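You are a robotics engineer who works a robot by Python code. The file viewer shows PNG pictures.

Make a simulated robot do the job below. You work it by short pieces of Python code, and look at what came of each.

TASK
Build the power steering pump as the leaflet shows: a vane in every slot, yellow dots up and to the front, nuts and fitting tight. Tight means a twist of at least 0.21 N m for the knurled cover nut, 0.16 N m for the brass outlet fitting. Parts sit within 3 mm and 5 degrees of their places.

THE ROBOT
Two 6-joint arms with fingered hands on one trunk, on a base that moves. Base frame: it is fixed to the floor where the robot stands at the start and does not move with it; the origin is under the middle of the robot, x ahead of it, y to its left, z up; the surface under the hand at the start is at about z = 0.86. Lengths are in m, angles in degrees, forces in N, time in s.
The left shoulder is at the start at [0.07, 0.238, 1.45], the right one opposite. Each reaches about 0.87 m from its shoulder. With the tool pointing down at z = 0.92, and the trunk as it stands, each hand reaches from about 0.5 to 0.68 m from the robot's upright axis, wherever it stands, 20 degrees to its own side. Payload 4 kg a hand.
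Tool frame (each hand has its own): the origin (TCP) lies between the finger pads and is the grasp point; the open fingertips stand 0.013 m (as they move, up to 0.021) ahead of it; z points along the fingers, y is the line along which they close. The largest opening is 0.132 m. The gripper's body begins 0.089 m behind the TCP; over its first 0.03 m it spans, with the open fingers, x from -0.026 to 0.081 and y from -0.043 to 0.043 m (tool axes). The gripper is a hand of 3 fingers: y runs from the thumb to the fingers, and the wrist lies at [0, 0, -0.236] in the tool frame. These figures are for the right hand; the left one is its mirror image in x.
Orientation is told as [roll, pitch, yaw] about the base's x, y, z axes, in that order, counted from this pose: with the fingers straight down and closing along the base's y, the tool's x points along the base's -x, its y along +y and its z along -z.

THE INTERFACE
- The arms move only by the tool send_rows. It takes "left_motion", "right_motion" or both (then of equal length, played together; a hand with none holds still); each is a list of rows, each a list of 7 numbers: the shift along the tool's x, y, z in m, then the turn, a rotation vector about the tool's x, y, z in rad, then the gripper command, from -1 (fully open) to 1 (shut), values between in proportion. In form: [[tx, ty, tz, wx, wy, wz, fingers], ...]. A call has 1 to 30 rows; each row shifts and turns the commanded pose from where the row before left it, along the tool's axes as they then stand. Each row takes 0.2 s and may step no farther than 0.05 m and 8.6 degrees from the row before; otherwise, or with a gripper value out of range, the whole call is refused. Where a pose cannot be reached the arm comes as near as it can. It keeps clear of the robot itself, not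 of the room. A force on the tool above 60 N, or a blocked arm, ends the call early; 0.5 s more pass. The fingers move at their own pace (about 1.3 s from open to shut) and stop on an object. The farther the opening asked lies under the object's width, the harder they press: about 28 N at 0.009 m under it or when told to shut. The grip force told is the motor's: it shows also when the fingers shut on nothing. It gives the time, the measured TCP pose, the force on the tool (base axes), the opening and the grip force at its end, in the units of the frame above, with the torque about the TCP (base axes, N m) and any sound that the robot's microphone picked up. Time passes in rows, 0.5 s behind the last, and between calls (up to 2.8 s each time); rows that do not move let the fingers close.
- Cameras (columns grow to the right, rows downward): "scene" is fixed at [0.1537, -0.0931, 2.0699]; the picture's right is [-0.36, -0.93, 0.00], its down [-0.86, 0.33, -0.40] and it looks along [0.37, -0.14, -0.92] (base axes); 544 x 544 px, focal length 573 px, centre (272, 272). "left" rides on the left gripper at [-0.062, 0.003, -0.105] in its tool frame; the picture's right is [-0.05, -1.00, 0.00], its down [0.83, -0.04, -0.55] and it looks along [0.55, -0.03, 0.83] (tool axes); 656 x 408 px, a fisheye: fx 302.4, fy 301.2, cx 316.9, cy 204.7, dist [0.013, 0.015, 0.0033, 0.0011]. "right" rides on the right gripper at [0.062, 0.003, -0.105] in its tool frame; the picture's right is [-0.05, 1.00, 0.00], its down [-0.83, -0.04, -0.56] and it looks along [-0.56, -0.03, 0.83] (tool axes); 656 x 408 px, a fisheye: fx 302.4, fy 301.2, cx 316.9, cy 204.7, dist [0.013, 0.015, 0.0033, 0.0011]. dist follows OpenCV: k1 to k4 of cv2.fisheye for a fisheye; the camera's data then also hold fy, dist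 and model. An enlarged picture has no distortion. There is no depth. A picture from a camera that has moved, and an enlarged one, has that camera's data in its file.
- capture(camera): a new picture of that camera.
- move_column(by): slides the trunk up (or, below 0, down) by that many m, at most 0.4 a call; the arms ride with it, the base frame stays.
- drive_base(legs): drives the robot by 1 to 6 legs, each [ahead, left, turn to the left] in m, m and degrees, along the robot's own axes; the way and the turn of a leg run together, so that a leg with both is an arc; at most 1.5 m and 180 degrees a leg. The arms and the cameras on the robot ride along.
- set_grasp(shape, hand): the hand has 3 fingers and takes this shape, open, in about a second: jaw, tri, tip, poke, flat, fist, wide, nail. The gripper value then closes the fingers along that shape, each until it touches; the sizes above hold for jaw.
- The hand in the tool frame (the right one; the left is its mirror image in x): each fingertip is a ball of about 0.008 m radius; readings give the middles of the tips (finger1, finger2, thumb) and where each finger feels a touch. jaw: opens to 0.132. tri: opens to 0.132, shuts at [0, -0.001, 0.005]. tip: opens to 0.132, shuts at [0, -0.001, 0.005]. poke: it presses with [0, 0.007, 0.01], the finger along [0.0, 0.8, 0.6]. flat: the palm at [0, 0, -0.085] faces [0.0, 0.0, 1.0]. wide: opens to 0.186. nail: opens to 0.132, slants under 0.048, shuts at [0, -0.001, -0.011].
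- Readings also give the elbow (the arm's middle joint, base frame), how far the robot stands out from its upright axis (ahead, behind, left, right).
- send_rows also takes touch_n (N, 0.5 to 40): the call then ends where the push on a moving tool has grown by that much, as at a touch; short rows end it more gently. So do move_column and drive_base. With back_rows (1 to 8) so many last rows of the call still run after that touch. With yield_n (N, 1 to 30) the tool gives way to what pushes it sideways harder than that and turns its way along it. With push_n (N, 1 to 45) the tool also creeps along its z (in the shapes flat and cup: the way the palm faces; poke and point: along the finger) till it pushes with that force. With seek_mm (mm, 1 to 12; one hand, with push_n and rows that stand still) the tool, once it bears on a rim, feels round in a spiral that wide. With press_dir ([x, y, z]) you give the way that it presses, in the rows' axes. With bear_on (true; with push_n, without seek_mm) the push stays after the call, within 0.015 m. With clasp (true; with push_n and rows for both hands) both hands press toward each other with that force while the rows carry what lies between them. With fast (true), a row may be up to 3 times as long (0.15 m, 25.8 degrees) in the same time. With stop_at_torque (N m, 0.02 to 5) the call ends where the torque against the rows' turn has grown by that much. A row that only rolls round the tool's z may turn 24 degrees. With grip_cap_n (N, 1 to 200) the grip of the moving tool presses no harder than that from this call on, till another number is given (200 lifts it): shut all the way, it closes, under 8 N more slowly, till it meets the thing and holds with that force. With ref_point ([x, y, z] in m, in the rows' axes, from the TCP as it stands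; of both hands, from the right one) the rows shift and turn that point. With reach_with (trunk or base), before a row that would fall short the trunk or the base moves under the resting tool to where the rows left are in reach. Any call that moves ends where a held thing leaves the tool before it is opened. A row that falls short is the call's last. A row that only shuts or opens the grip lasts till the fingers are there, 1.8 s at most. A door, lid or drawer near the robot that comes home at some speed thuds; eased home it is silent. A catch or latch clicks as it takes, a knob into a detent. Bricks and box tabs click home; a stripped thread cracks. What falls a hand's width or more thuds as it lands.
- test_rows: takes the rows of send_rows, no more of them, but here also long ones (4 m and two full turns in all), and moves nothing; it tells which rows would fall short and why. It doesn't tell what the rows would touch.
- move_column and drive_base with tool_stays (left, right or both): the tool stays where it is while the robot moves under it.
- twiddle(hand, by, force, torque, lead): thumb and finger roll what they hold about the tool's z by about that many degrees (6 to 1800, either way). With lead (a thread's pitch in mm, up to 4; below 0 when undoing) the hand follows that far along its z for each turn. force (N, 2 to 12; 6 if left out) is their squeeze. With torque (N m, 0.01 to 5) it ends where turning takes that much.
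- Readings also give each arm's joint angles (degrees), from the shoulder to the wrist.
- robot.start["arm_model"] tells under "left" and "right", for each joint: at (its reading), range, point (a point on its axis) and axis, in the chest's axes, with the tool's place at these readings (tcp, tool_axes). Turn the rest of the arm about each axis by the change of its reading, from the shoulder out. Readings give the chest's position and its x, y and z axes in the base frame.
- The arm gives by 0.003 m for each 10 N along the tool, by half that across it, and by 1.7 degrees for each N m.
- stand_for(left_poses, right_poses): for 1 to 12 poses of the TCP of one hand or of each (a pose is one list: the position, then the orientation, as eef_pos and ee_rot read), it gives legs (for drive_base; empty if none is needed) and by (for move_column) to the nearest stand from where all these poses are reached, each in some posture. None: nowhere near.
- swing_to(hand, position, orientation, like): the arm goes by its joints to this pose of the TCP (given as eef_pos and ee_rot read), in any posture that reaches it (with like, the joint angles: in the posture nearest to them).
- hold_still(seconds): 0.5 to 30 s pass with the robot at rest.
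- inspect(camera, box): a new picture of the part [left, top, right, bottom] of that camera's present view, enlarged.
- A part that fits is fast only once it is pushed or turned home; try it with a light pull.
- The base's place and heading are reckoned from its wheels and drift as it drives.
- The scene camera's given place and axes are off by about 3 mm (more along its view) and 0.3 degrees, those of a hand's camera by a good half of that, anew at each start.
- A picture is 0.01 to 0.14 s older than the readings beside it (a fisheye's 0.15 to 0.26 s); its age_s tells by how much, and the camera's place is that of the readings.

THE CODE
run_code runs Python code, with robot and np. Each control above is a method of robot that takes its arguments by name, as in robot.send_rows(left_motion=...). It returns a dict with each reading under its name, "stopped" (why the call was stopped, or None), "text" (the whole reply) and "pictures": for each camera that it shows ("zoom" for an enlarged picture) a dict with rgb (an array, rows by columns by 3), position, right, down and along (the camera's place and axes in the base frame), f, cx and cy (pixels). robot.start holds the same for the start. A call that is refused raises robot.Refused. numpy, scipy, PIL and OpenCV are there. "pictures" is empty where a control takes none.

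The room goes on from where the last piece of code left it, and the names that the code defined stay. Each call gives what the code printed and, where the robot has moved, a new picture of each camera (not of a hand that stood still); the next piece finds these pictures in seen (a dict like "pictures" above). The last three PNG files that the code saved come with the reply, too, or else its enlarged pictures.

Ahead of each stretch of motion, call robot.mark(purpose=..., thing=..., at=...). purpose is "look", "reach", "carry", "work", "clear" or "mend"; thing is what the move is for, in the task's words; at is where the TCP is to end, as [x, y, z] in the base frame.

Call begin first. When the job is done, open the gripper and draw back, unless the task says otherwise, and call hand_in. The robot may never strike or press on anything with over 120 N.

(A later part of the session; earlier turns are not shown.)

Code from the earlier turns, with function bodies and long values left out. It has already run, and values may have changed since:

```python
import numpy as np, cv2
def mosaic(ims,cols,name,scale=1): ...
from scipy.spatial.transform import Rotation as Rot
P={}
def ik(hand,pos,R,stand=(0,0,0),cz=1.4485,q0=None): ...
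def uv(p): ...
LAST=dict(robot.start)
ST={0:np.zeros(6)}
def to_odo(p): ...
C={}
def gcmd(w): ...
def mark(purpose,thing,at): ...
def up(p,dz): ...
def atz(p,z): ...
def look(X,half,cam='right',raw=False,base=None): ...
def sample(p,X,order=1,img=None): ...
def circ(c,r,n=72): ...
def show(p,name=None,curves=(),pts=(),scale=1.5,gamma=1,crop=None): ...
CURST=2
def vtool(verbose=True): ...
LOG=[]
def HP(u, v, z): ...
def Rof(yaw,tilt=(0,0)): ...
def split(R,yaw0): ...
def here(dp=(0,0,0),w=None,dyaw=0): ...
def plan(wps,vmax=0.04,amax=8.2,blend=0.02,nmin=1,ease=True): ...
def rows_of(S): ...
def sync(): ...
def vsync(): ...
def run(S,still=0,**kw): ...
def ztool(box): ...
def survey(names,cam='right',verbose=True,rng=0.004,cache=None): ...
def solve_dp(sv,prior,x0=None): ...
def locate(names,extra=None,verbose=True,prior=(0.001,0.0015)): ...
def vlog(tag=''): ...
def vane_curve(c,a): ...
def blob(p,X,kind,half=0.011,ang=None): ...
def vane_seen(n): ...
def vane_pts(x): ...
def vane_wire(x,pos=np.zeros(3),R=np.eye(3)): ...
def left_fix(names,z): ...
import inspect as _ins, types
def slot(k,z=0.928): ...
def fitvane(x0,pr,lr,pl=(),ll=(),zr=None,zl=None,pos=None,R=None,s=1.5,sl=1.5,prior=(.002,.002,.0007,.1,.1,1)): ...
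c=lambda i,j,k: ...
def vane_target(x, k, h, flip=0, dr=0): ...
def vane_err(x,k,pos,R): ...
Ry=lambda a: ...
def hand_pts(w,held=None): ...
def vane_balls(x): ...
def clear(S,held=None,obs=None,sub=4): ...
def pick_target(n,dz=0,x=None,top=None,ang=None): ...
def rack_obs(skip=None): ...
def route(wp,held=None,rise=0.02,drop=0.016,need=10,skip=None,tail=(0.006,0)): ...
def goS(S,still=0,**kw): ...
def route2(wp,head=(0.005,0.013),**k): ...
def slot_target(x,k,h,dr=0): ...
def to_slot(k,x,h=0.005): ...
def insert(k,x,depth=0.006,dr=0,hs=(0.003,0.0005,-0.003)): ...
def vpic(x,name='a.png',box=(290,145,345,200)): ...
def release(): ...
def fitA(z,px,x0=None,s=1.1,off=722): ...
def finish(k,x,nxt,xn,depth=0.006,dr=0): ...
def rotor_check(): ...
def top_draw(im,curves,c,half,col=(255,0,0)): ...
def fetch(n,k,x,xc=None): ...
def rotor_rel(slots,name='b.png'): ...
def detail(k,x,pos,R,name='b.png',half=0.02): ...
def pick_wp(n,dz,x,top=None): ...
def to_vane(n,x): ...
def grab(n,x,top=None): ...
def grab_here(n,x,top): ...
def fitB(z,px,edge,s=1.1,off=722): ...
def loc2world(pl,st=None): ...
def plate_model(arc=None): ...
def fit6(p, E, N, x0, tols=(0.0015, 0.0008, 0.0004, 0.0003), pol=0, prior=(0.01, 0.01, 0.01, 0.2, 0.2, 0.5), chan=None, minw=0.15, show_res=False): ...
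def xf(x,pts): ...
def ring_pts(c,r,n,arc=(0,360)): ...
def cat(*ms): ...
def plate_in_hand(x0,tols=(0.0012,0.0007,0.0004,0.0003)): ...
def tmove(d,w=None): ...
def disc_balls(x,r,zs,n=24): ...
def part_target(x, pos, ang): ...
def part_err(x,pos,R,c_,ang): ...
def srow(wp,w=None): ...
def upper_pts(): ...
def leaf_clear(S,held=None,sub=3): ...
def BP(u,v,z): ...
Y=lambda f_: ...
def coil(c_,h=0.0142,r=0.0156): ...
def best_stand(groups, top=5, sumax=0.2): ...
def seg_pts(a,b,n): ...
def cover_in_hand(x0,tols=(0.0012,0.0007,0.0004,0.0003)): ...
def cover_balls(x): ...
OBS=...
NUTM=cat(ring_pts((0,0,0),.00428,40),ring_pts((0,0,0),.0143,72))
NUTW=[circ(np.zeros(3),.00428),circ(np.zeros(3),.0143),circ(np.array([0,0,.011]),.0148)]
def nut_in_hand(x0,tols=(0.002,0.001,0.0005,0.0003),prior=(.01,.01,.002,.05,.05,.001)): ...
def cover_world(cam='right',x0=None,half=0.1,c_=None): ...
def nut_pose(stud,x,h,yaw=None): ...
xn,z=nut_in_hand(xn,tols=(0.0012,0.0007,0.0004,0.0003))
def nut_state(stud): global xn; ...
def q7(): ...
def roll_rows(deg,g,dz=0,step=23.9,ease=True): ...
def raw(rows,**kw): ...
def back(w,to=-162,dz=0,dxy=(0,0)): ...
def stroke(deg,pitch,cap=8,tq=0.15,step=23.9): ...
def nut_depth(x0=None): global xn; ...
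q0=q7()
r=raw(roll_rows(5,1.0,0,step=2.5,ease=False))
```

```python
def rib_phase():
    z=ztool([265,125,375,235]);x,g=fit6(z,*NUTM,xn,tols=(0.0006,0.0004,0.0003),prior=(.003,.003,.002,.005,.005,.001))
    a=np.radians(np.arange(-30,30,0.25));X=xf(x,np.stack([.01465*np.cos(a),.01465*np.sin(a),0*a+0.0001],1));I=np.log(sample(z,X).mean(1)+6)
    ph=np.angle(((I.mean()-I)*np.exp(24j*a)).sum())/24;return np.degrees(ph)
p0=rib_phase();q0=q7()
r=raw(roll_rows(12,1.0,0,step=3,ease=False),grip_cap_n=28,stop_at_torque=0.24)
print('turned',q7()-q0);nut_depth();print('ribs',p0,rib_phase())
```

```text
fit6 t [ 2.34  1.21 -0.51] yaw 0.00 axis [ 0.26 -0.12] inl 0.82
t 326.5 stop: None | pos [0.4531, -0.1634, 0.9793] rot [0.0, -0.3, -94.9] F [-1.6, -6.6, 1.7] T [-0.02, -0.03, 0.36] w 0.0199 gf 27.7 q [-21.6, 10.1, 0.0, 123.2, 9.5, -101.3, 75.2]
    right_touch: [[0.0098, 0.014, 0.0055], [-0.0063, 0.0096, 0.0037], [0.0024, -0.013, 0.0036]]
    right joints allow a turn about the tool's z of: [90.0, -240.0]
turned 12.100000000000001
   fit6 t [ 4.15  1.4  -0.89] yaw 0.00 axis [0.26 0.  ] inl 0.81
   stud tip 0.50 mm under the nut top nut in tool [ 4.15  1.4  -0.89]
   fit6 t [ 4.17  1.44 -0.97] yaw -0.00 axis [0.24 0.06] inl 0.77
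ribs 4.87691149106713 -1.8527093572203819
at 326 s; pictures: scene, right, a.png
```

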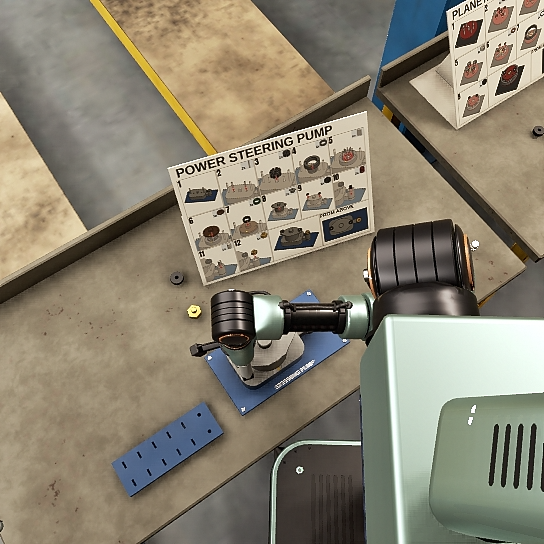

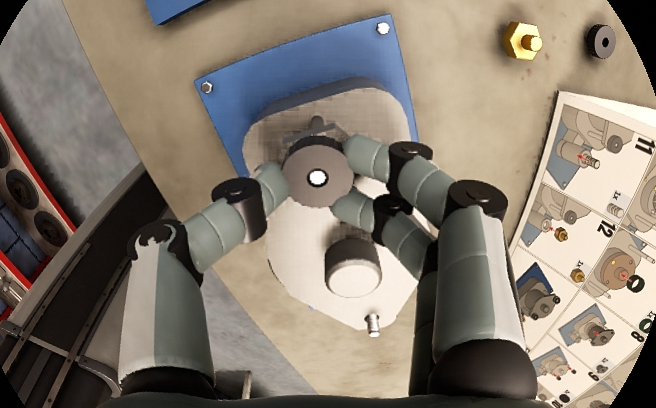

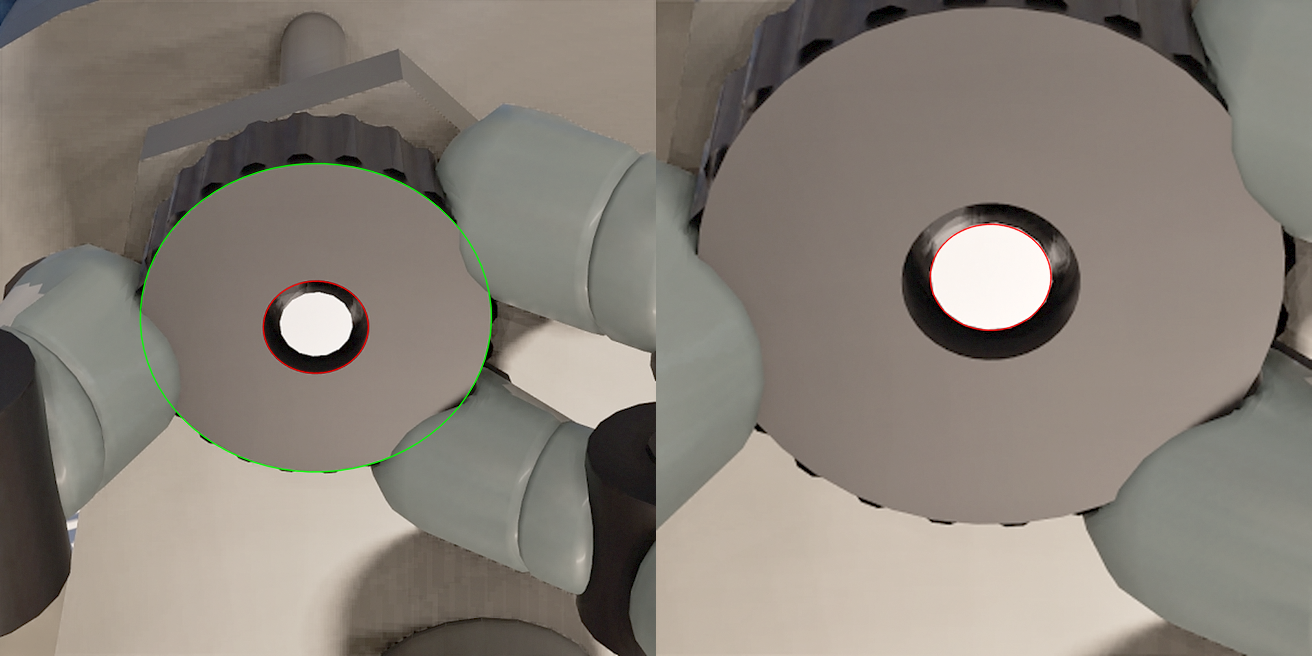

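```python
mark('clear','cover nut',up(C['p'],0.025));r=run([here(w=0.038)],grip_cap_n=8)
locate(['hdot','studR','valve','bNL','bFL','bNR','bFR','nut2']);vsync()
OBS['nutL']=(atz(P['studL'],0.978),.015)
y1=C['yaw']+((-92.6-C['yaw']+180)%360-180)
tg=up(P['nut2'],0.003)-Rof(y1)@np.array([0,0.0008,0.001])
wps=[(atz(C['p'],1.005),None,0.044,(0,0)),(BP(0.56,-0.215,0.975),y1),(atz(tg,0.925),),(tg,)]
S=plan(wps,blend=0.03);print(len(S),clear(S[1:],sub=1),leaf_clear(S))
mark('reach','cover nut',tg);goS(S,still=2)
xn,z=nut_in_hand(np.r_[0,0.0008,0.004,0,0,0],tols=(0.003,0.0015,0.0007,0.0004,0.0003),prior=(.01,.01,.002,.005,.005,.001))
show(z,'a.png',curves=[xf(xn,c_) for c_ in NUTW],scale=1.2,gamma=.6)
```

```text
t 329.0 stop: None | pos [0.4513, -0.1638, 0.98] rot [-0.2, -0.5, -93.9] F [0.3, 0.6, -0.1] T [-0.01, -0.01, -0.02] w 0.0389 gf 0.0 q [-21.8, 10.1, 0.0, 123.5, 9.6, -101.5, 74.4]
    right joints allow a turn about the tool's z of: [90.0, -240.0]
    meanF [0.49, -0.61, 0.45]
   world [ 0.4454 -0.1476  0.98  ] yaw 268.77 tilt [-0.49  0.21] | meas-cmd mm [-1.78 -0.48  0.7 ] dyaw 1.00 dtilt [-0.2  0.2]
   locate {'studR': 0.3, 'bNL': 1.1, 'bFL': 1.6, 'nut2': 0.3} DP [-1.02 -1.14  1.05  0.2  -0.83 -2.26]
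   vision tool [ 0.4441 -0.1464  0.9779] [ -0.18  -0.33 -91.15] vis-cmd mm [-3.09  0.79 -1.35]
10 {'studL': 10.1, 'studR': 113.4, 'valve': 154.6, 'cboss': 51.3, 'cup': 31.1, 'flL': 21.3, 'flR': 91.8, 'fit': 16.3, 'nutL': 6.5} 16.1
t 331.5 stop: None | pos [0.7125, -0.1132, 0.8814] rot [0.3, 0.1, -97.0] F [-0.3, -0.3, -0.6] T [-0.01, 0.01, 0.0] w 0.0437 gf 0.0 q [12.9, 28.6, 0.0, 59.6, 28.5, -75.6, 57.4]
    right joints allow a turn about the tool's z of: [110.0, -230.0]
    meanF [0.08, -0.16, -0.36]
   world [ 0.704  -0.0849  0.8814] yaw 265.67 tilt [ 0.08 -0.31] | meas-cmd mm [ 7.5  -5.84  3.82] dyaw -1.73 dtilt [ 0.08 -0.31]
   fit6 t [-0.13  0.98  4.56] yaw -0.00 axis [0.27 0.02] inl 0.37
at 332 s; pictures: scene, right, a.png
```

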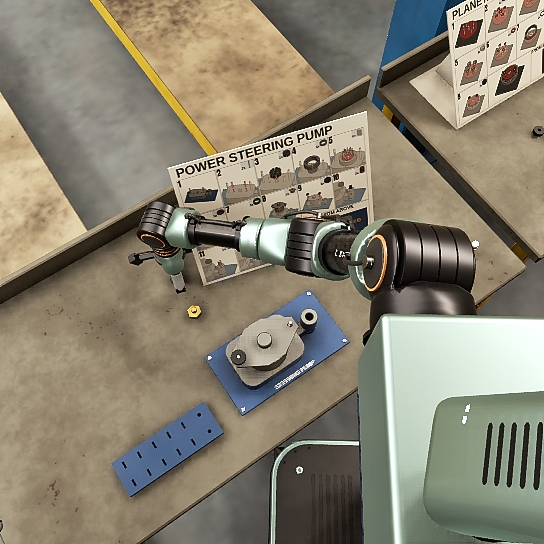

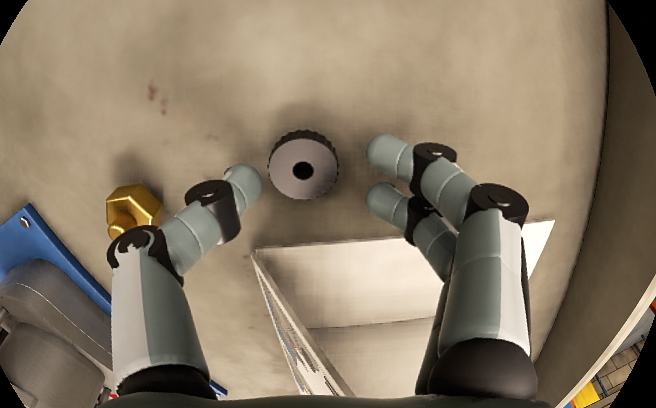

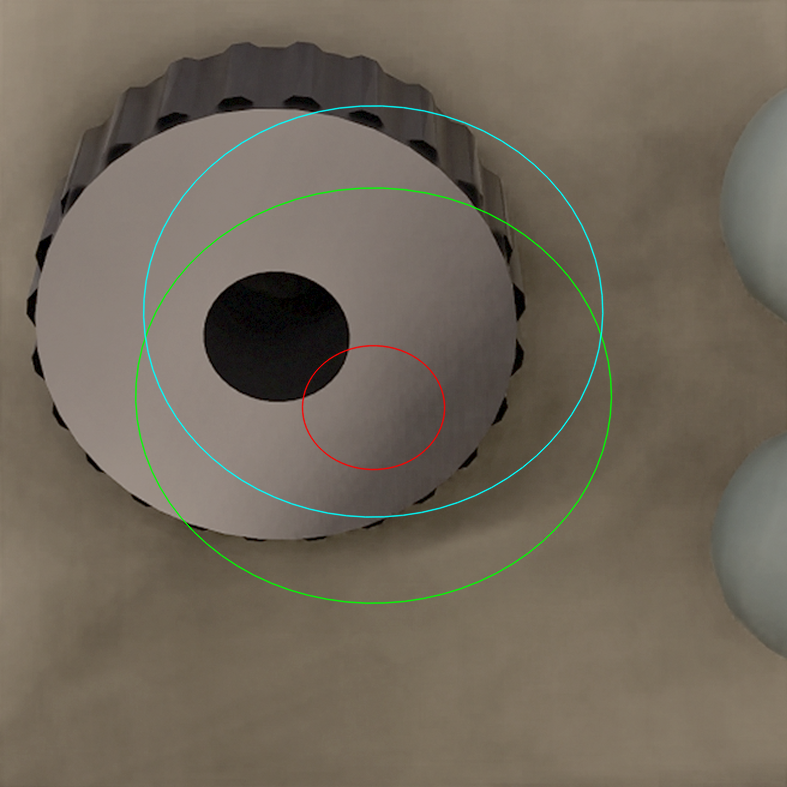

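```python
xn,z=nut_in_hand(np.r_[0.0046,-0.0046,0.0046,0,0,0],tols=(0.0015,0.0007,0.0004,0.0003),prior=(.01,.01,.002,.005,.005,.001))
sync();C['p']+=[-0.0015,0.0003,-0.0015]
d=xn[:3]-np.array([0.0,0.0009,0.0008]);print(d)
assert np.abs(d).max()<0.008
mark('reach','cover nut',tmove(d)[:3])
r=run([tmove(d*[.8,.8,.5],0.042),tmove(d,0.038),tmove(d,0.0)],still=2,grip_cap_n=8);print(r['right_fingertips'])
xn,z=nut_in_hand(np.r_[0,0.0009,0.0008,0,0,0],tols=(0.0015,0.0007,0.0004,0.0003),prior=(.01,.01,.001,.005,.005,.001))
show(z,'a.png',curves=[xf(xn,c_) for c_ in NUTW],scale=1.2,gamma=.6)
Rn=Rof(C['yaw'],C['tilt']);print('tool from nut',P['nut2']-Rn@xn[:3],C['p'])
```

```text
fit6 t [ 4.47 -4.55  5.47] yaw 0.00 axis [ 0.01 -0.18] inl 0.91
[ 0.0045 -0.0055  0.0047]
t 334.1 stop: None | pos [0.7073, -0.1077, 0.8766] rot [0.3, 0.1, -97.0] F [0.5, 0.8, 1.0] T [0.01, 0.0, 0.01] w 0.0216 gf 7.2 q [13.6, 27.5, 0.0, 58.5, 27.3, -75.1, 57.5]
    right_touch: [[0.0075, 0.0145, 0.0048], [-0.0073, 0.0152, 0.0045], [-0.0008, -0.0116, 0.0038]]
    right joints allow a turn about the tool's z of: [110.0, -230.0]
    meanF [-0.11, 0.21, 0.16]
   world [ 0.6985 -0.0797  0.8766] yaw 265.67 tilt [ 0.08 -0.31] | meas-cmd mm [1.12 0.08 1.39] dyaw 0.00 dtilt [0. 0.]
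[[0.0115, 0.0189, 0.0054], [-0.012, 0.0201, 0.005], [0.0007, -0.0185, 0.0035]]
   fit6 t [-0.64  2.49  0.68] yaw 0.00 axis [ 0.15 -0.48] inl 0.79
tool from nut [ 0.6948 -0.0783  0.8742] [ 0.6974 -0.0797  0.8752]
at 334 s; pictures: scene, right, a.png
```

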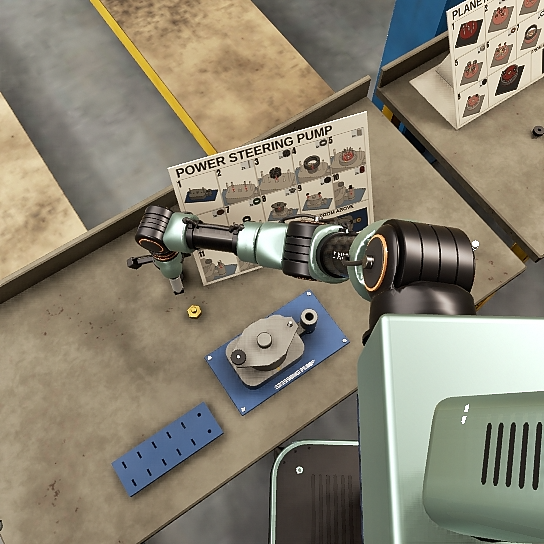

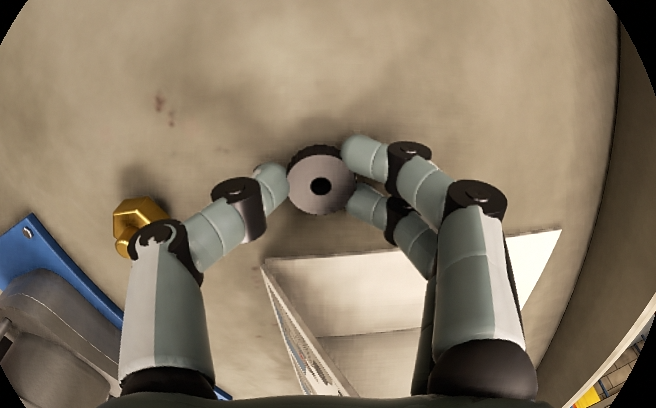

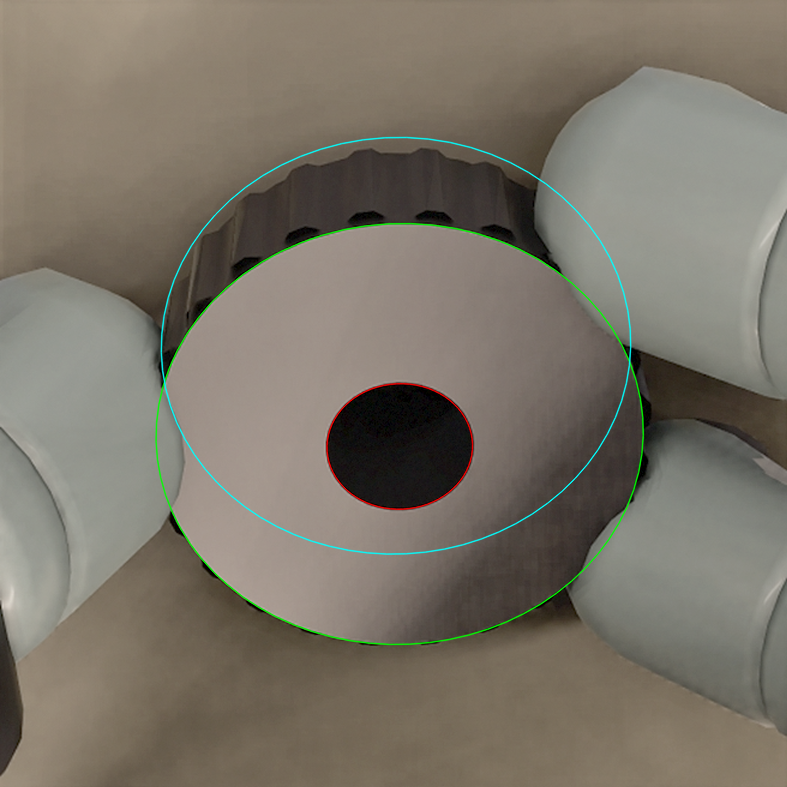

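```python
C['p']=np.array([0.6965,-0.0791,0.8748])
x_,y_,hd=LAST['robot x, y, heading']
for yy in(140,160,180):
    pw=up(P['studR'],0.02);Rw=Rof(yy);t=ST[CURST];Rs=Rot.from_rotvec(t[3:]).as_matrix()
    print(yy,ik('right',to_odo(pw),Rs.T@Rw,(x_,y_,hd),1.4885,[-45,50,0,130,50,-80,-140]))
print(LAST['chest position'])
```

```text
140 (array([ -49.7,   56.1,    0. ,  134. ,   34.3,  -72.8, -125.4]), np.float64(1.2928737311552512e-11), array([ 16.3006,  79.1292,   9.9913, 129.651 ,  42.2291,  46.615 ]))
160 (array([ -49.7,   56.1,    0. ,  134. ,   34.4,  -72.8, -145.4]), np.float64(4.97416701714227e-11), array([ 16.3065,  79.1238,   9.993 , 129.6499,  42.2236,  26.6097]))
180 (array([ -49.7,   56.1,    0. ,  134. ,   34.3,  -72.8, -165.4]), np.float64(1.7922678711723503e-09), array([ 16.3134,  79.1145,   9.9941, 129.6504,  42.2155,   6.6022]))
[0.0853, -0.3142, 1.4892]
at 334 s; pictures: none, as the robot has not moved
```

```python
held=disc_balls(xn,0.015,[0.002,0.007,0.013])
p0=C['p'].copy();y0=C['yaw']
tgt=nut_pose(P['studR'],xn,0.005,yaw=535.)
print(tgt, uv(p0), uv(tgt[:3]))
u0,v0=uv(p0)[:2]
wp=[p0,p0+[0,0,0.02],BP(u0-0.06,v0-0.005,0.97),BP(u0-0.14,v0-0.06,1.012),tgt[:3]+[0,0,0.014],tgt[:3]]
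Sp=plan([(w_,None,None,(0,0)) for w_ in wp[1:]],vmax=0.03,blend=0.04)
n=len(Sp);print(n)
dist=np.linalg.norm(Sp[:,:2]-p0[:2],axis=1);k0=int(np.argmax(dist>0.055));print(k0,dist.round(3))
# yaw schedule
m=n-k0;w_=np.ones(m);w_[0]=.5;w_[-1]=.4;w_/=w_.sum();print('max step',(535-y0)*w_.max())
```

```text
[  0.4759  -0.261    0.9979 535.       0.       0.       0.    ] [ 0.6598 -0.2367  0.8748] [ 0.4034 -0.3632  0.9979]
13
3 [0.002 0.018 0.037 0.057 0.081 0.106 0.133 0.162 0.191 0.221 0.25  0.28  0.286]
max step 30.262100314222405
at 334 s; pictures: none, as the robot has not moved
```

```python
Sp=plan([(w_,None,None,(0,0)) for w_ in wp[1:]],vmax=0.0235,blend=0.04)
n=len(Sp);dist=np.linalg.norm(Sp[:,:2]-p0[:2],axis=1);k0=int(np.argmax(dist>0.06));print(n,k0,dist.round(3))
m=n-k0;w_=np.ones(m);w_[0]=.5;w_[-1]=.4;w_/=w_.sum();print('max step',(535-y0)*w_.max())
S=Sp.copy();S[:,3]=y0;S[k0:,3]=y0+np.cumsum(w_)*(535-y0);S[:,4]=0;S[:,5:7]=0;S[0,5:7]=C['tilt']*.5
print(S.round(3));print(clear(S,held),leaf_clear(S,held))
t=robot.test_rows(right_motion=rows_of(S));print(t['text'])
```

```text
17 5 [0.001 0.011 0.025 0.039 0.054 0.071 0.09  0.109 0.129 0.15  0.172 0.195 0.217 0.239 0.261 0.283 0.286]
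max step 24.70942135748435
[[  0.696  -0.079   0.888 265.667   0.      0.039  -0.153]
 [  0.686  -0.083   0.908 265.667   0.      0.      0.   ]
 [  0.673  -0.087   0.926 265.667   0.      0.      0.   ]
 [  0.66   -0.091   0.943 265.667   0.      0.      0.   ]
 [  0.646  -0.098   0.959 265.667   0.      0.      0.   ]
 [  0.632  -0.108   0.973 278.022   0.      0.      0.   ]
 [  0.618  -0.122   0.984 302.731   0.      0.      0.   ]
 [  0.604  -0.137   0.993 327.441   0.      0.      0.   ]
 [  0.59   -0.152   1.001 352.15    0.      0.      0.   ]
 [  0.575  -0.168   1.007 376.86    0.      0.      0.   ]
 [  0.559  -0.183   1.011 401.569   0.      0.      0.   ]
 [  0.543  -0.199   1.012 426.279   0.      0.      0.   ]
 [  0.527  -0.214   1.012 450.988   0.      0.      0.   ]
 [  0.51   -0.229   1.012 475.697   0.      0.      0.   ]
 [  0.494  -0.244   1.012 500.407   0.      0.      0.   ]
 [  0.478  -0.259   1.008 525.116   0.      0.      0.   ]
 [  0.476  -0.261   0.998 535.      0.      0.      0.   ]]
{'studL': 79.7, 'studR': 8.7, 'valve': 53.1, 'cboss': 26.9, 'cup': 19.1, 'flL': 68.1, 'flR': 18.9, 'fit': 30.3, 'nutL': 70.2} 15.4
every row is in reach
right fingertips at the last pose, as now bent (base frame): [[0.487, -0.3, 0.994], [0.463, -0.298, 0.994], [0.48, -0.261, 0.995]]
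at 334 s; pictures: scene
```

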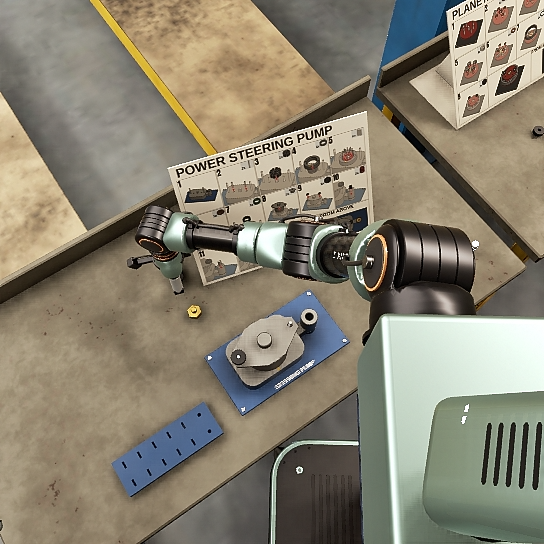

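```python
Sp=plan([(w_,None,None,(0,0)) for w_ in wp[1:]],vmax=0.022,blend=0.04)
n=len(Sp);dist=np.linalg.norm(Sp[:,:2]-p0[:2],axis=1);k0=int(np.argmax(dist>0.06))
m=n-k0;w_=np.ones(m);w_[0]=.5;w_[-1]=.4;w_/=w_.sum();print(n,k0,'max step',(535-y0)*w_.max())
S=Sp.copy();S[:,3]=y0;S[k0:,3]=y0+np.cumsum(w_)*(535-y0);S[:,4]=0;S[:,5:7]=0;S[0,5:7]=C['tilt']*.5
print(clear(S,held),leaf_clear(S,held))
assert (535-y0)*w_.max()<23.95
mark('carry','second knurled cover nut',tgt[:3])
r=goS(S,still=2)
```

```text
18 5 max step 22.632999394670538
{'studL': 79.9, 'studR': 8.7, 'valve': 53.1, 'cboss': 27.0, 'cup': 19.1, 'flL': 68.1, 'flR': 18.9, 'fit': 30.3, 'nutL': 70.3} 15.4
Traceback (most recent call last):
  File "code179", line 9, in <module>
    r=goS(S,still=2)
  File "code98", line 21, in goS
    return run(S,still,**kw)
  File "code34", line 55, in run
    r=upd(robot.send_rows(right_motion=rows,**kw))
          ~~~~~~~~~~~~~~~^^^^^^^^^^^^^^^^^^^^^^^^
Refused: row 6 steps farther than a row can; nothing moved
at 334 s; pictures: scene
```

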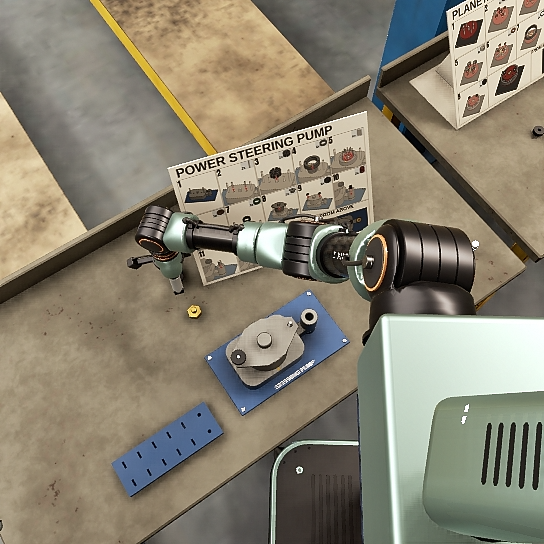

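```python
print(np.array(rows_of(S)).round(4)[3:9])
for i,L in enumerate(LOG):
    R_=np.array(L['rows']);big=np.abs(R_[:,5])>np.radians(8.7)
    if big.any(): print(i,'max roll %.1f'%np.degrees(np.abs(R_[:,5]).max()),'max lateral in big rows',np.linalg.norm(R_[big,:2],axis=1).max().round(4),'z',np.abs(R_[big,2]).max().round(4),L['kw'])
```

```text
[[-0.005  -0.0122 -0.0164  0.      0.      0.      1.    ]
 [-0.0066 -0.0124 -0.0156  0.      0.      0.      1.    ]
 [-0.0097 -0.0126 -0.0137  0.      0.     -0.1975  1.    ]
 [-0.0099 -0.0147 -0.0113  0.      0.     -0.395   1.    ]
 [-0.0056 -0.0182 -0.0089  0.      0.     -0.395   1.    ]
 [ 0.0015 -0.0193 -0.0083  0.      0.     -0.395   1.    ]]
at 334 s; pictures: none, as the robot has not moved
```

```python
mark('carry','second knurled cover nut',tgt[:3])
r=goS(S,still=2,fast=True)
```

```text
t 338.4 stop: None | pos [0.4791, -0.2791, 0.9984] rot [-0.1, -0.1, 172.5] F [-0.4, -0.1, -0.6] T [-0.03, -0.01, 0.0] w 0.0216 gf 8.1 q [-49.7, 57.9, 0.0, 134.4, 35.0, -72.1, -159.2]
    right_touch: [[0.0077, 0.0146, 0.0055], [-0.0075, 0.0151, 0.0055], [-0.0009, -0.0119, 0.0039]]
    right joints allow a turn about the tool's z of: [330.0, -10.0]
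    meanF [0.05, 0.53, -0.82]
   world [ 0.4785 -0.2615  0.9984] yaw 535.17 tilt [0.11 0.09] | meas-cmd mm [ 2.61 -0.52  0.5 ] dyaw 0.17 dtilt [0.11 0.09]
at 338 s; pictures: scene, right
```

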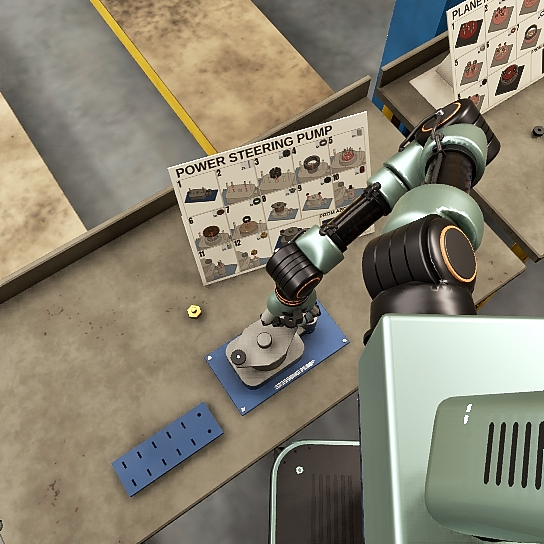

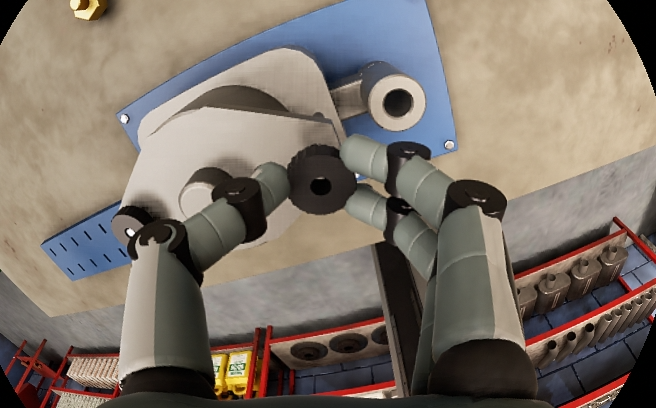

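```python
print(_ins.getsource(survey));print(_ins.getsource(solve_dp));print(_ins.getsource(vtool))
print([k for k in P])
xn,z=nut_in_hand(xn);print((xn[:3]*1000).round(2),np.degrees(xn[3:]).round(2))
sv=locate(['valve','bFL','bFR','bNR'])
```

```text
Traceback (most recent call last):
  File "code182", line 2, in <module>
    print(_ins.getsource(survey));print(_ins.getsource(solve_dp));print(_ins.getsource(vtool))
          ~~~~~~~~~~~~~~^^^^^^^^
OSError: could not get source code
at 338 s; pictures: none, as the robot has not moved
```

```python
print([k for k in P])
xn,z=nut_in_hand(xn);print((xn[:3]*1000).round(2),np.degrees(xn[3:]).round(2))
sv=locate(['valve','bFL','bFR','bNR'])
pos,R=vtool();print(pos,split(R,535))
x,zz=cover_world()
mosaic([show(z,curves=[xf(xn,c_) for c_ in NUTW[:2]],scale=1,gamma=.6),show(zz,scale=1)],2,'a.png')
```

```text
['V1', 'V2', 'V3', 'V4', 'V5', 'W1', 'W2', 'W3', 'W4', 'W5', 'bFL', 'bFR', 'bNL', 'bNR', 'cboss', 'ch1', 'ch2', 'fit', 'holeL', 'holeR', 'nut1', 'nut2', 'pboss', 'pdot', 'ph1', 'ph2', 'pinA', 'pinB', 'rFL', 'rFR', 'rNL', 'rNR', 'red', 'rotor', 'shaft', 'spool', 'studR', 'valve', 'ring', 'green', 'hdot', 'studL', 'rdot', 'rh1', 'rh2', 'rhA', 'rhB', 'rot', 'rdot2', 'sV4', 'sV5', 'sW4', 'sW5']
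   fit6 t [-0.6   2.54  0.43] yaw 0.01 axis [ 0.71 -0.83] inl 0.66
[-0.6   2.54  0.43] [ 0.83  0.71 -0.  ]
   locate {'valve': 1.3, 'bFL': 0.9, 'bNR': 1.1} DP [-0.34  1.16  0.72 -1.81 -1.24 -2.7 ]
   vision tool [ 0.4752 -0.2618  0.9975] [ -0.16  -0.09 175.3 ] vis-cmd mm [-0.69 -0.78 -0.37]
[ 0.4752 -0.2618  0.9975] (np.float64(535.2982929609808), array([0.1639, 0.0736]))
   fit6 t [ 460.63 -202.47  963.63] yaw -76.78 axis [ 0.21 -0.2 ] inl 0.23
   cover by right [-0.18  0.63  0.43]
at 338 s; pictures: a.png
```

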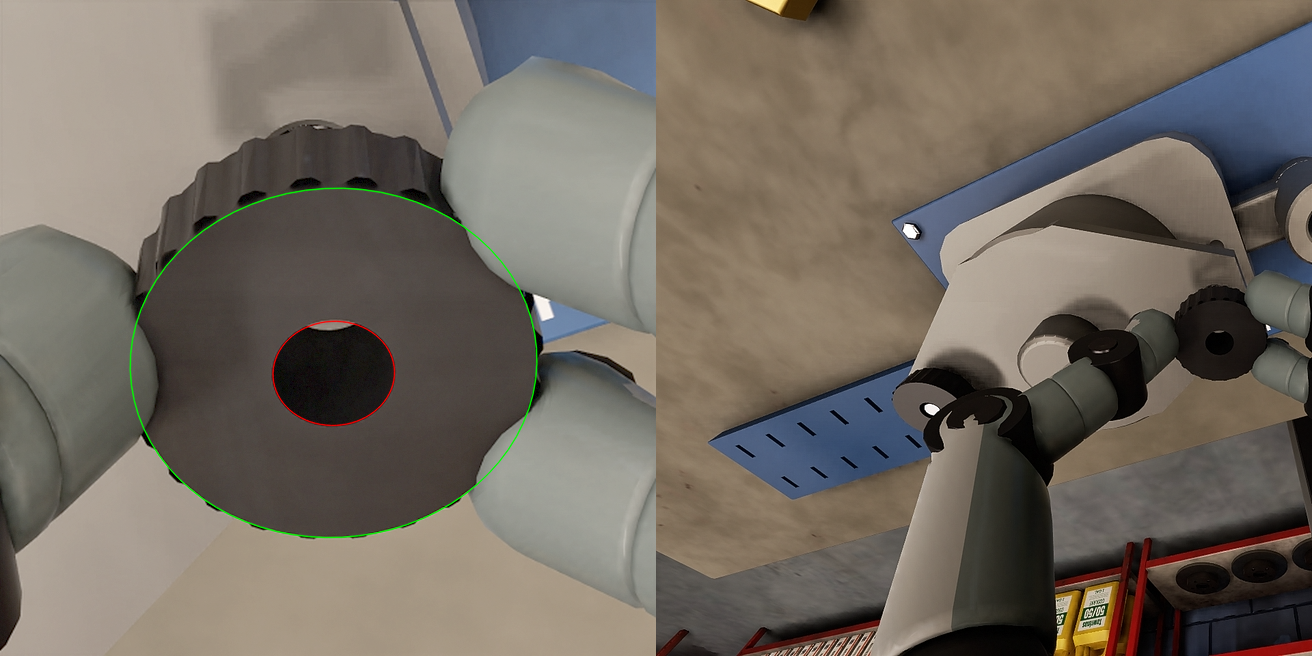

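```python
st=P['studR']
zz=look(np.r_[st[:2],0.9632],0.012,'right')
z2=look(np.r_[st[:2],0.955],0.06,'right')
mosaic([show(zz,curves=[circ(np.r_[st[:2],0.9632],.004),circ(np.r_[st[:2],0.9632],.0048)],scale=1,gamma=.6),show(zz,scale=1,gamma=.6),show(z2,curves=[circ(P['valve'],.0093),circ(P['valve'],.017),circ(np.r_[HP(0,0,0.981)],.015),circ(np.r_[st[:2],0.9632],.0048)],scale=1,gamma=.7)],3,'a.png')
```

```text
at 338 s; pictures: a.png
```

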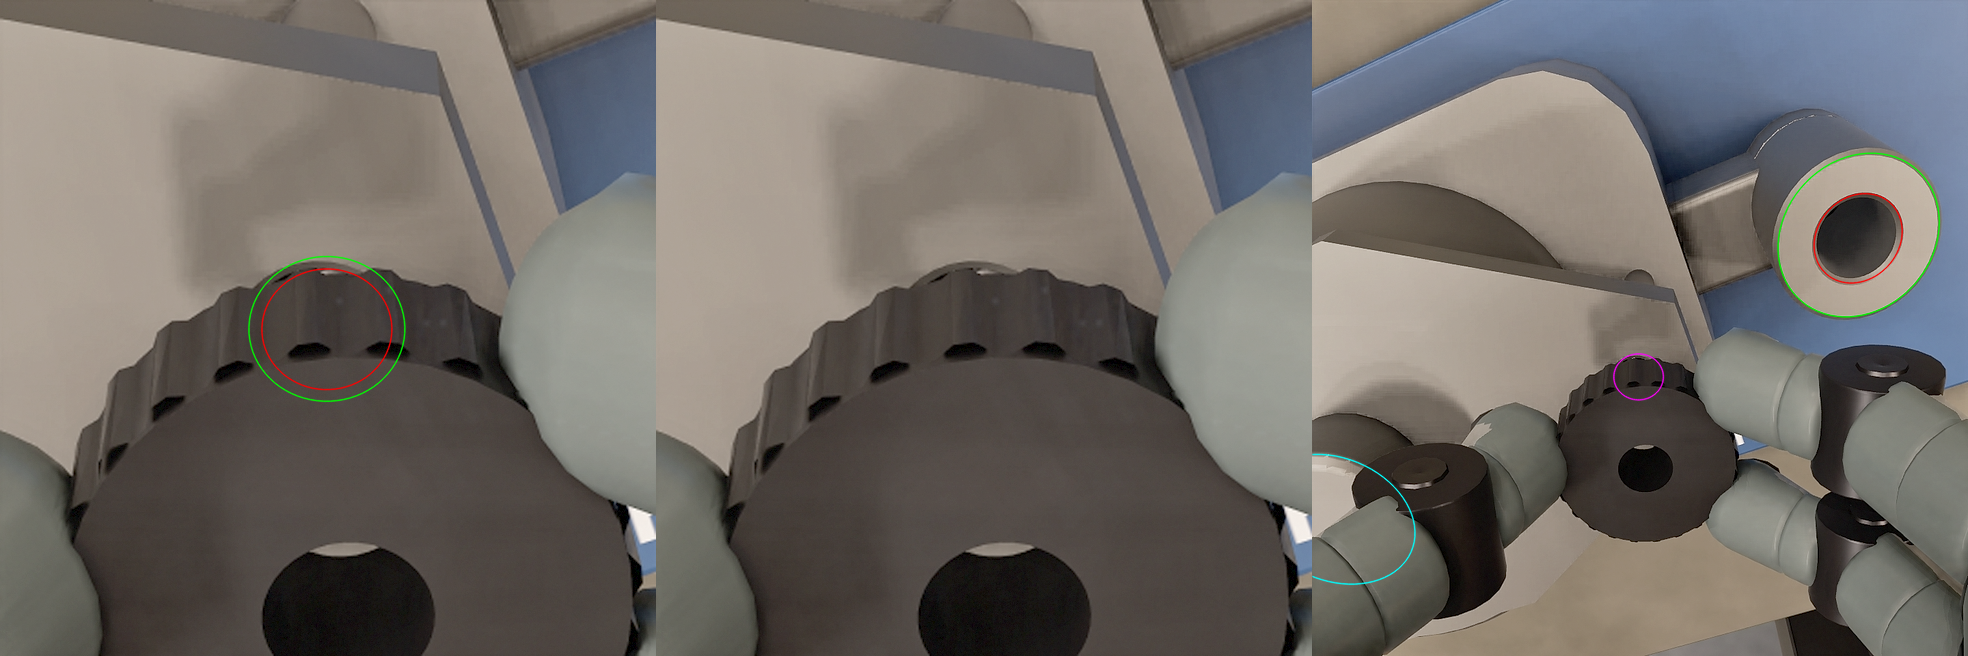

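```python
pos,R=vlog('nut2 hover')
S=np.array([nut_pose(st,xn,h) for h in (0.003,0.001,-0.002,-0.005,-0.0075,-0.0095,-0.011)])
print(S.round(4))
mark('carry','second knurled cover nut',nut_pose(st,xn,-0.0083)[:3])
r=run(S,still=0,touch_n=2.5)
```

```text
vision tool [ 0.4752 -0.2618  0.9975] [ -0.16  -0.09 175.3 ] vis-cmd mm [-0.69 -0.78 -0.37]
[[  0.4758  -0.261    0.9957 535.2983   0.       0.       0.    ]
 [  0.4758  -0.261    0.9937 535.2983   0.       0.       0.    ]
 [  0.4758  -0.261    0.9907 535.2983   0.       0.       0.    ]
 [  0.4758  -0.261    0.9877 535.2983   0.       0.       0.    ]
 [  0.4758  -0.261    0.9852 535.2983   0.       0.       0.    ]
 [  0.4758  -0.261    0.9832 535.2983   0.       0.       0.    ]
 [  0.4758  -0.261    0.9817 535.2983   0.       0.       0.    ]]
t 340.4 stop: stopped in row 7 (right hand): the force on the tool changed by as much as was asked; the commanded pose now lies on the row's line, as far along as the tool got | pos [0.4775, -0.2795, 0.9861] rot [0.1, 0.3, 172.4] F [0.5, -0.7, 0.7] T [-0.03, 0.0, 0.0] w 0.0208 gf 7.8 q [-47.5, 50.6, 0.0, 132.2, 32.3, -75.2, -165.0]
    right_touch: [[0.0076, 0.0146, 0.0057], [-0.0088, 0.0152, 0.0053], [-0.0002, -0.0102, 0.0037]]
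    right joints allow a turn about the tool's z of: [330.0, 0.0]
    stopped in row 7 (right hand): the force on the tool changed by as much as was asked; the commanded pose now lies on the row's line, as far along as the tool got
   world [ 0.477  -0.262   0.9861] yaw 535.07 tilt [-0.12 -0.29] | meas-cmd mm [ 1.2  -0.98  4.44] dyaw -0.23 dtilt [-0.12 -0.29]
at 340 s; pictures: scene, right
```

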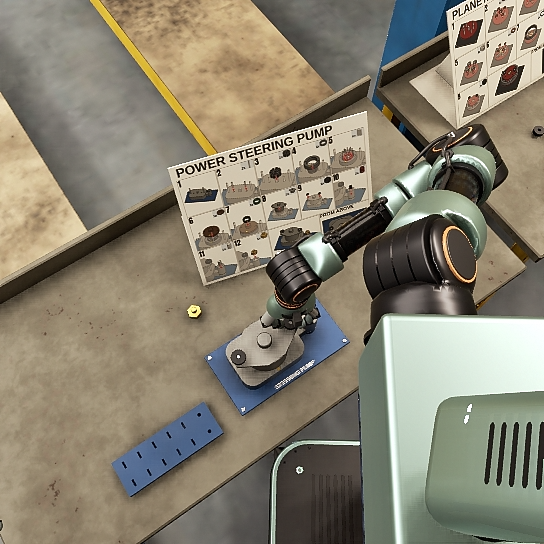

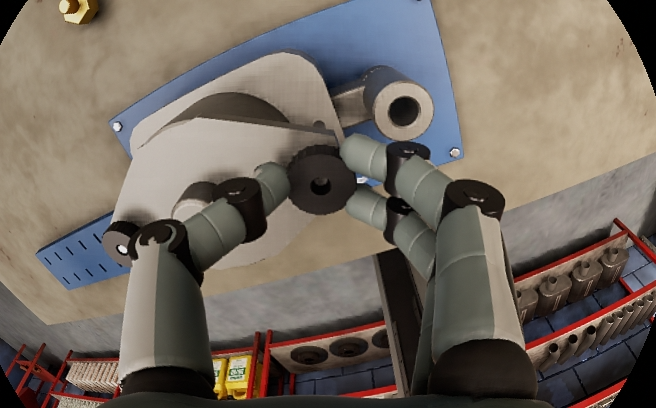

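```python
d=nut_depth();print(np.degrees(xn[3:]))
sv=locate(['valve','bFL','bNR']);pos,R=vtool()
print('nut top',R@xn[:3]+pos,'stud',st)
```

```text
fit6 t [-0.25  2.51  0.13] yaw 0.00 axis [ 0.36 -0.61] inl 0.62
   stud tip 5.75 mm under the nut top nut in tool [-0.25  2.51  0.13]
[ 0.6096  0.3559 -0.    ]
   locate {'valve': 0.5, 'bFL': 0.4} DP [-2.06 -0.5   0.95 -0.42 -0.1  -1.81]
   vision tool [ 0.4763 -0.2612  0.9847] [  0.13   0.42 175.2 ] vis-cmd mm [-0.62  0.79 -1.45]
nut top [ 0.4759 -0.2637  0.9845] stud [ 0.4751 -0.2633  0.9772]
at 340 s; pictures: a.png
```

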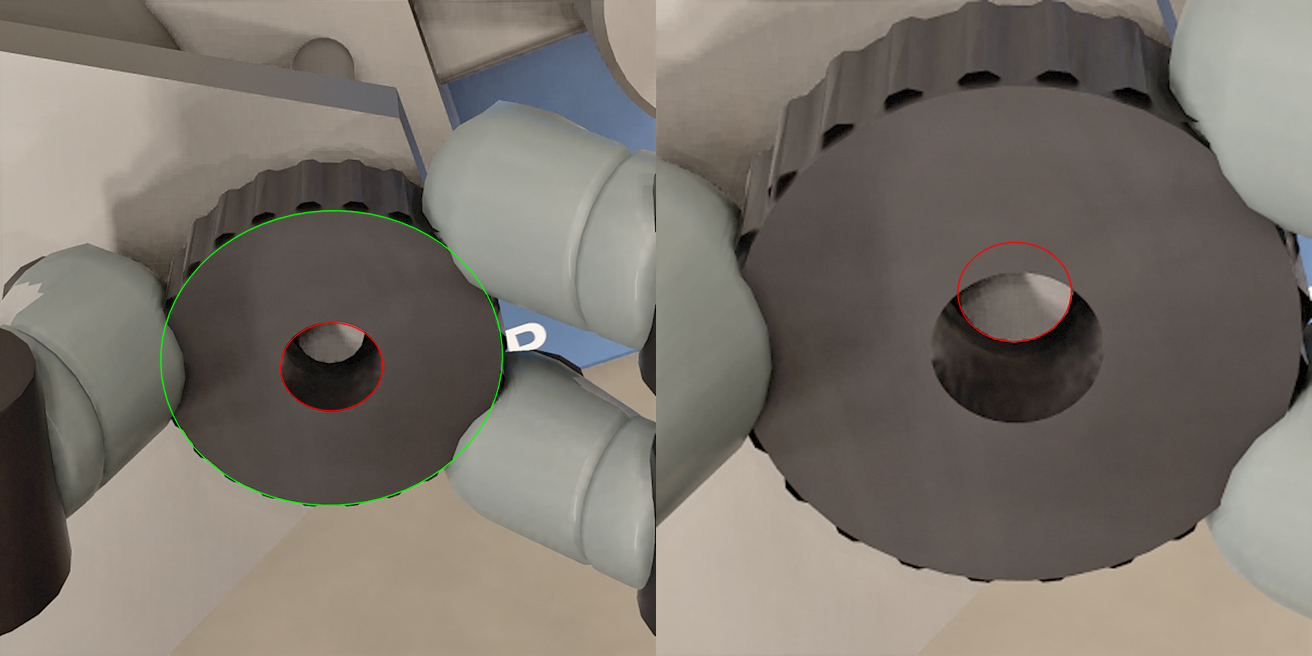

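```python
mark('work','second knurled cover nut',np.r_[st[:2],0.979])
deg=162-q7();print(deg)
r=raw(roll_rows(deg,1.0,0.00125*deg/360),grip_cap_n=8,stop_at_torque=0.15,ref_point=[-0.0003,0.0024,0.0])
d=nut_depth()
```

```text
327.0
t 343.8 stop: None | pos [0.4769, -0.2792, 0.9846] rot [0.1, -0.1, -154.6] F [-0.5, 0.0, 0.5] T [-0.03, -0.01, 0.03] w 0.0204 gf 7.4 q [-47.4, 50.1, 0.0, 132.0, 32.4, -75.3, 161.5]
    right_touch: [[0.0078, 0.0143, 0.0063], [-0.0082, 0.0154, 0.0051], [-0.0007, -0.0128, 0.0038]]
    right joints allow a turn about the tool's z of: [10.0, -330.0]
   fit6 t [-0.44  2.46  0.35] yaw 0.00 axis [ 0.48 -0.36] inl 0.61
   stud tip 4.70 mm under the nut top nut in tool [-0.44  2.46  0.35]
at 344 s; pictures: scene, right, a.png
```

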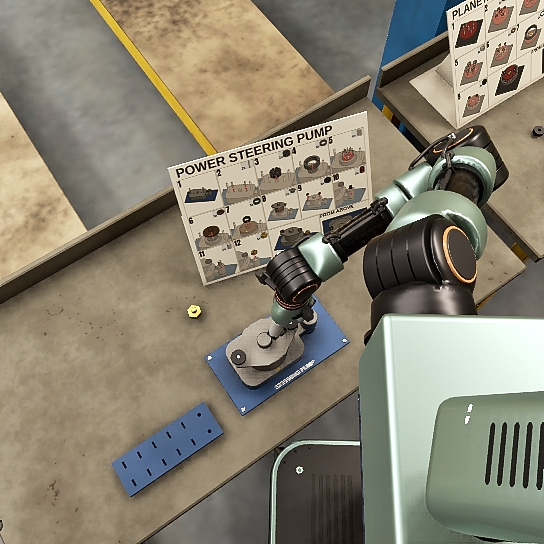

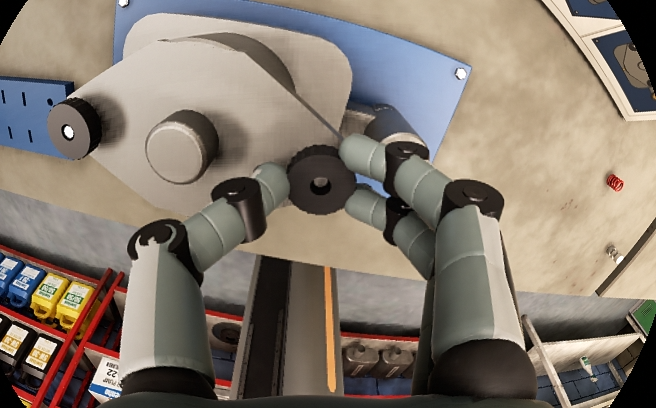

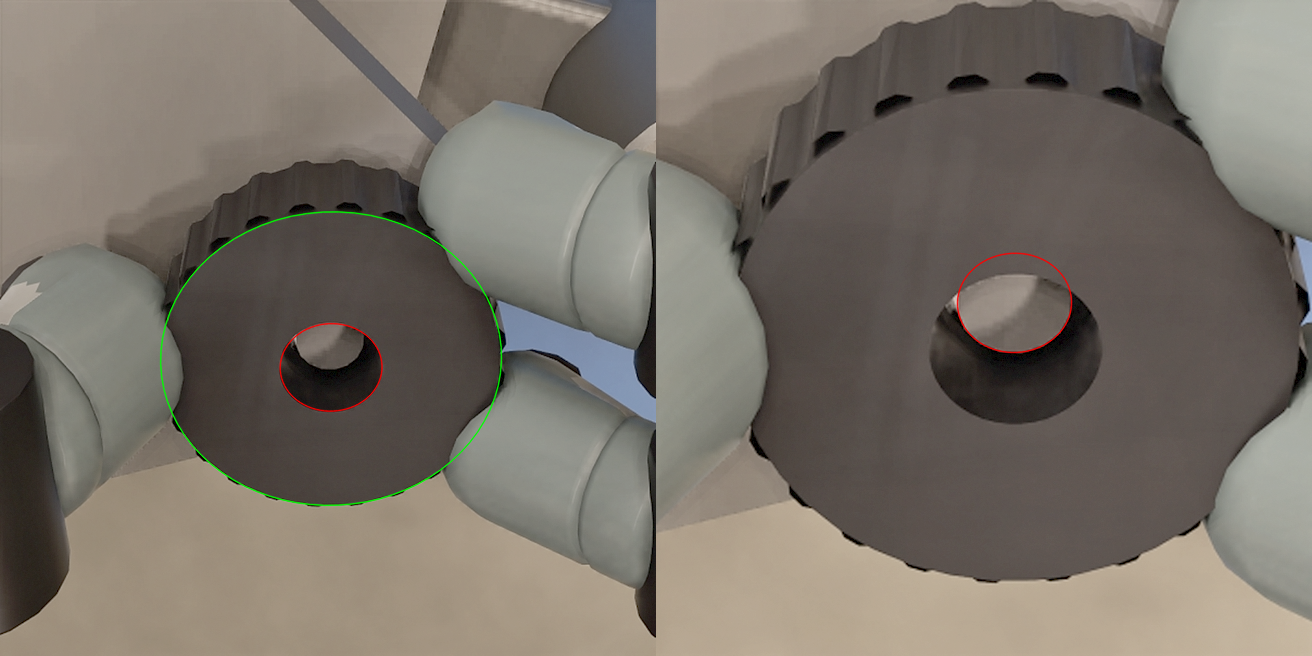

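```python
try:
    r=back(0.033,dxy=(-0.0006,0.0019))
except robot.Refused as e:
    print('refused',e)
    rr=roll_rows(-162-q7()+8,gcmd(0.033))
    r=raw([[0,0,0,0,0,0,gcmd(0.033)],[-0.0006,0.0019,0,0,0,float(np.radians(-8)),gcmd(0.033)]]+rr)
r=stroke(162-q7(),0.00125)
xn=np.r_[0.0002,0.0005,xn[2:]];xn,z=nut_in_hand(xn);d=nut_depth()
```

```text
t 348.2 stop: None | pos [0.4776, -0.2813, 0.9839] rot [0.1, 0.2, 169.2] F [-1.2, -0.6, 0.3] T [0.03, 0.0, -0.01] w 0.0333 gf 0.1 q [-47.7, 49.9, 0.0, 132.0, 31.8, -75.2, -162.3]
    right joints allow a turn about the tool's z of: [330.0, -10.0]
t 352.4 stop: None | pos [0.4772, -0.2795, 0.983] rot [0.2, 0.2, -155.3] F [-1.5, 1.0, 0.1] T [0.01, 0.01, 0.03] w 0.0214 gf 8.0 q [-47.7, 49.6, 0.0, 131.8, 31.8, -75.0, 162.0]
    right_touch: [[0.0079, 0.0136, 0.0033], [-0.008, 0.0129, 0.0046], [0.0008, -0.0128, 0.0047]]
    right joints allow a turn about the tool's z of: [10.0, -330.0]
   fit6 t [ 0.4   1.47 -0.37] yaw 0.00 axis [-0.29  0.02] inl 0.66
   fit6 t [ 0.4   1.45 -0.28] yaw 0.00 axis [-0.24  0.  ] inl 0.68
   stud tip 3.65 mm under the nut top nut in tool [ 0.4   1.45 -0.28]
at 352 s; pictures: scene, a.png
```

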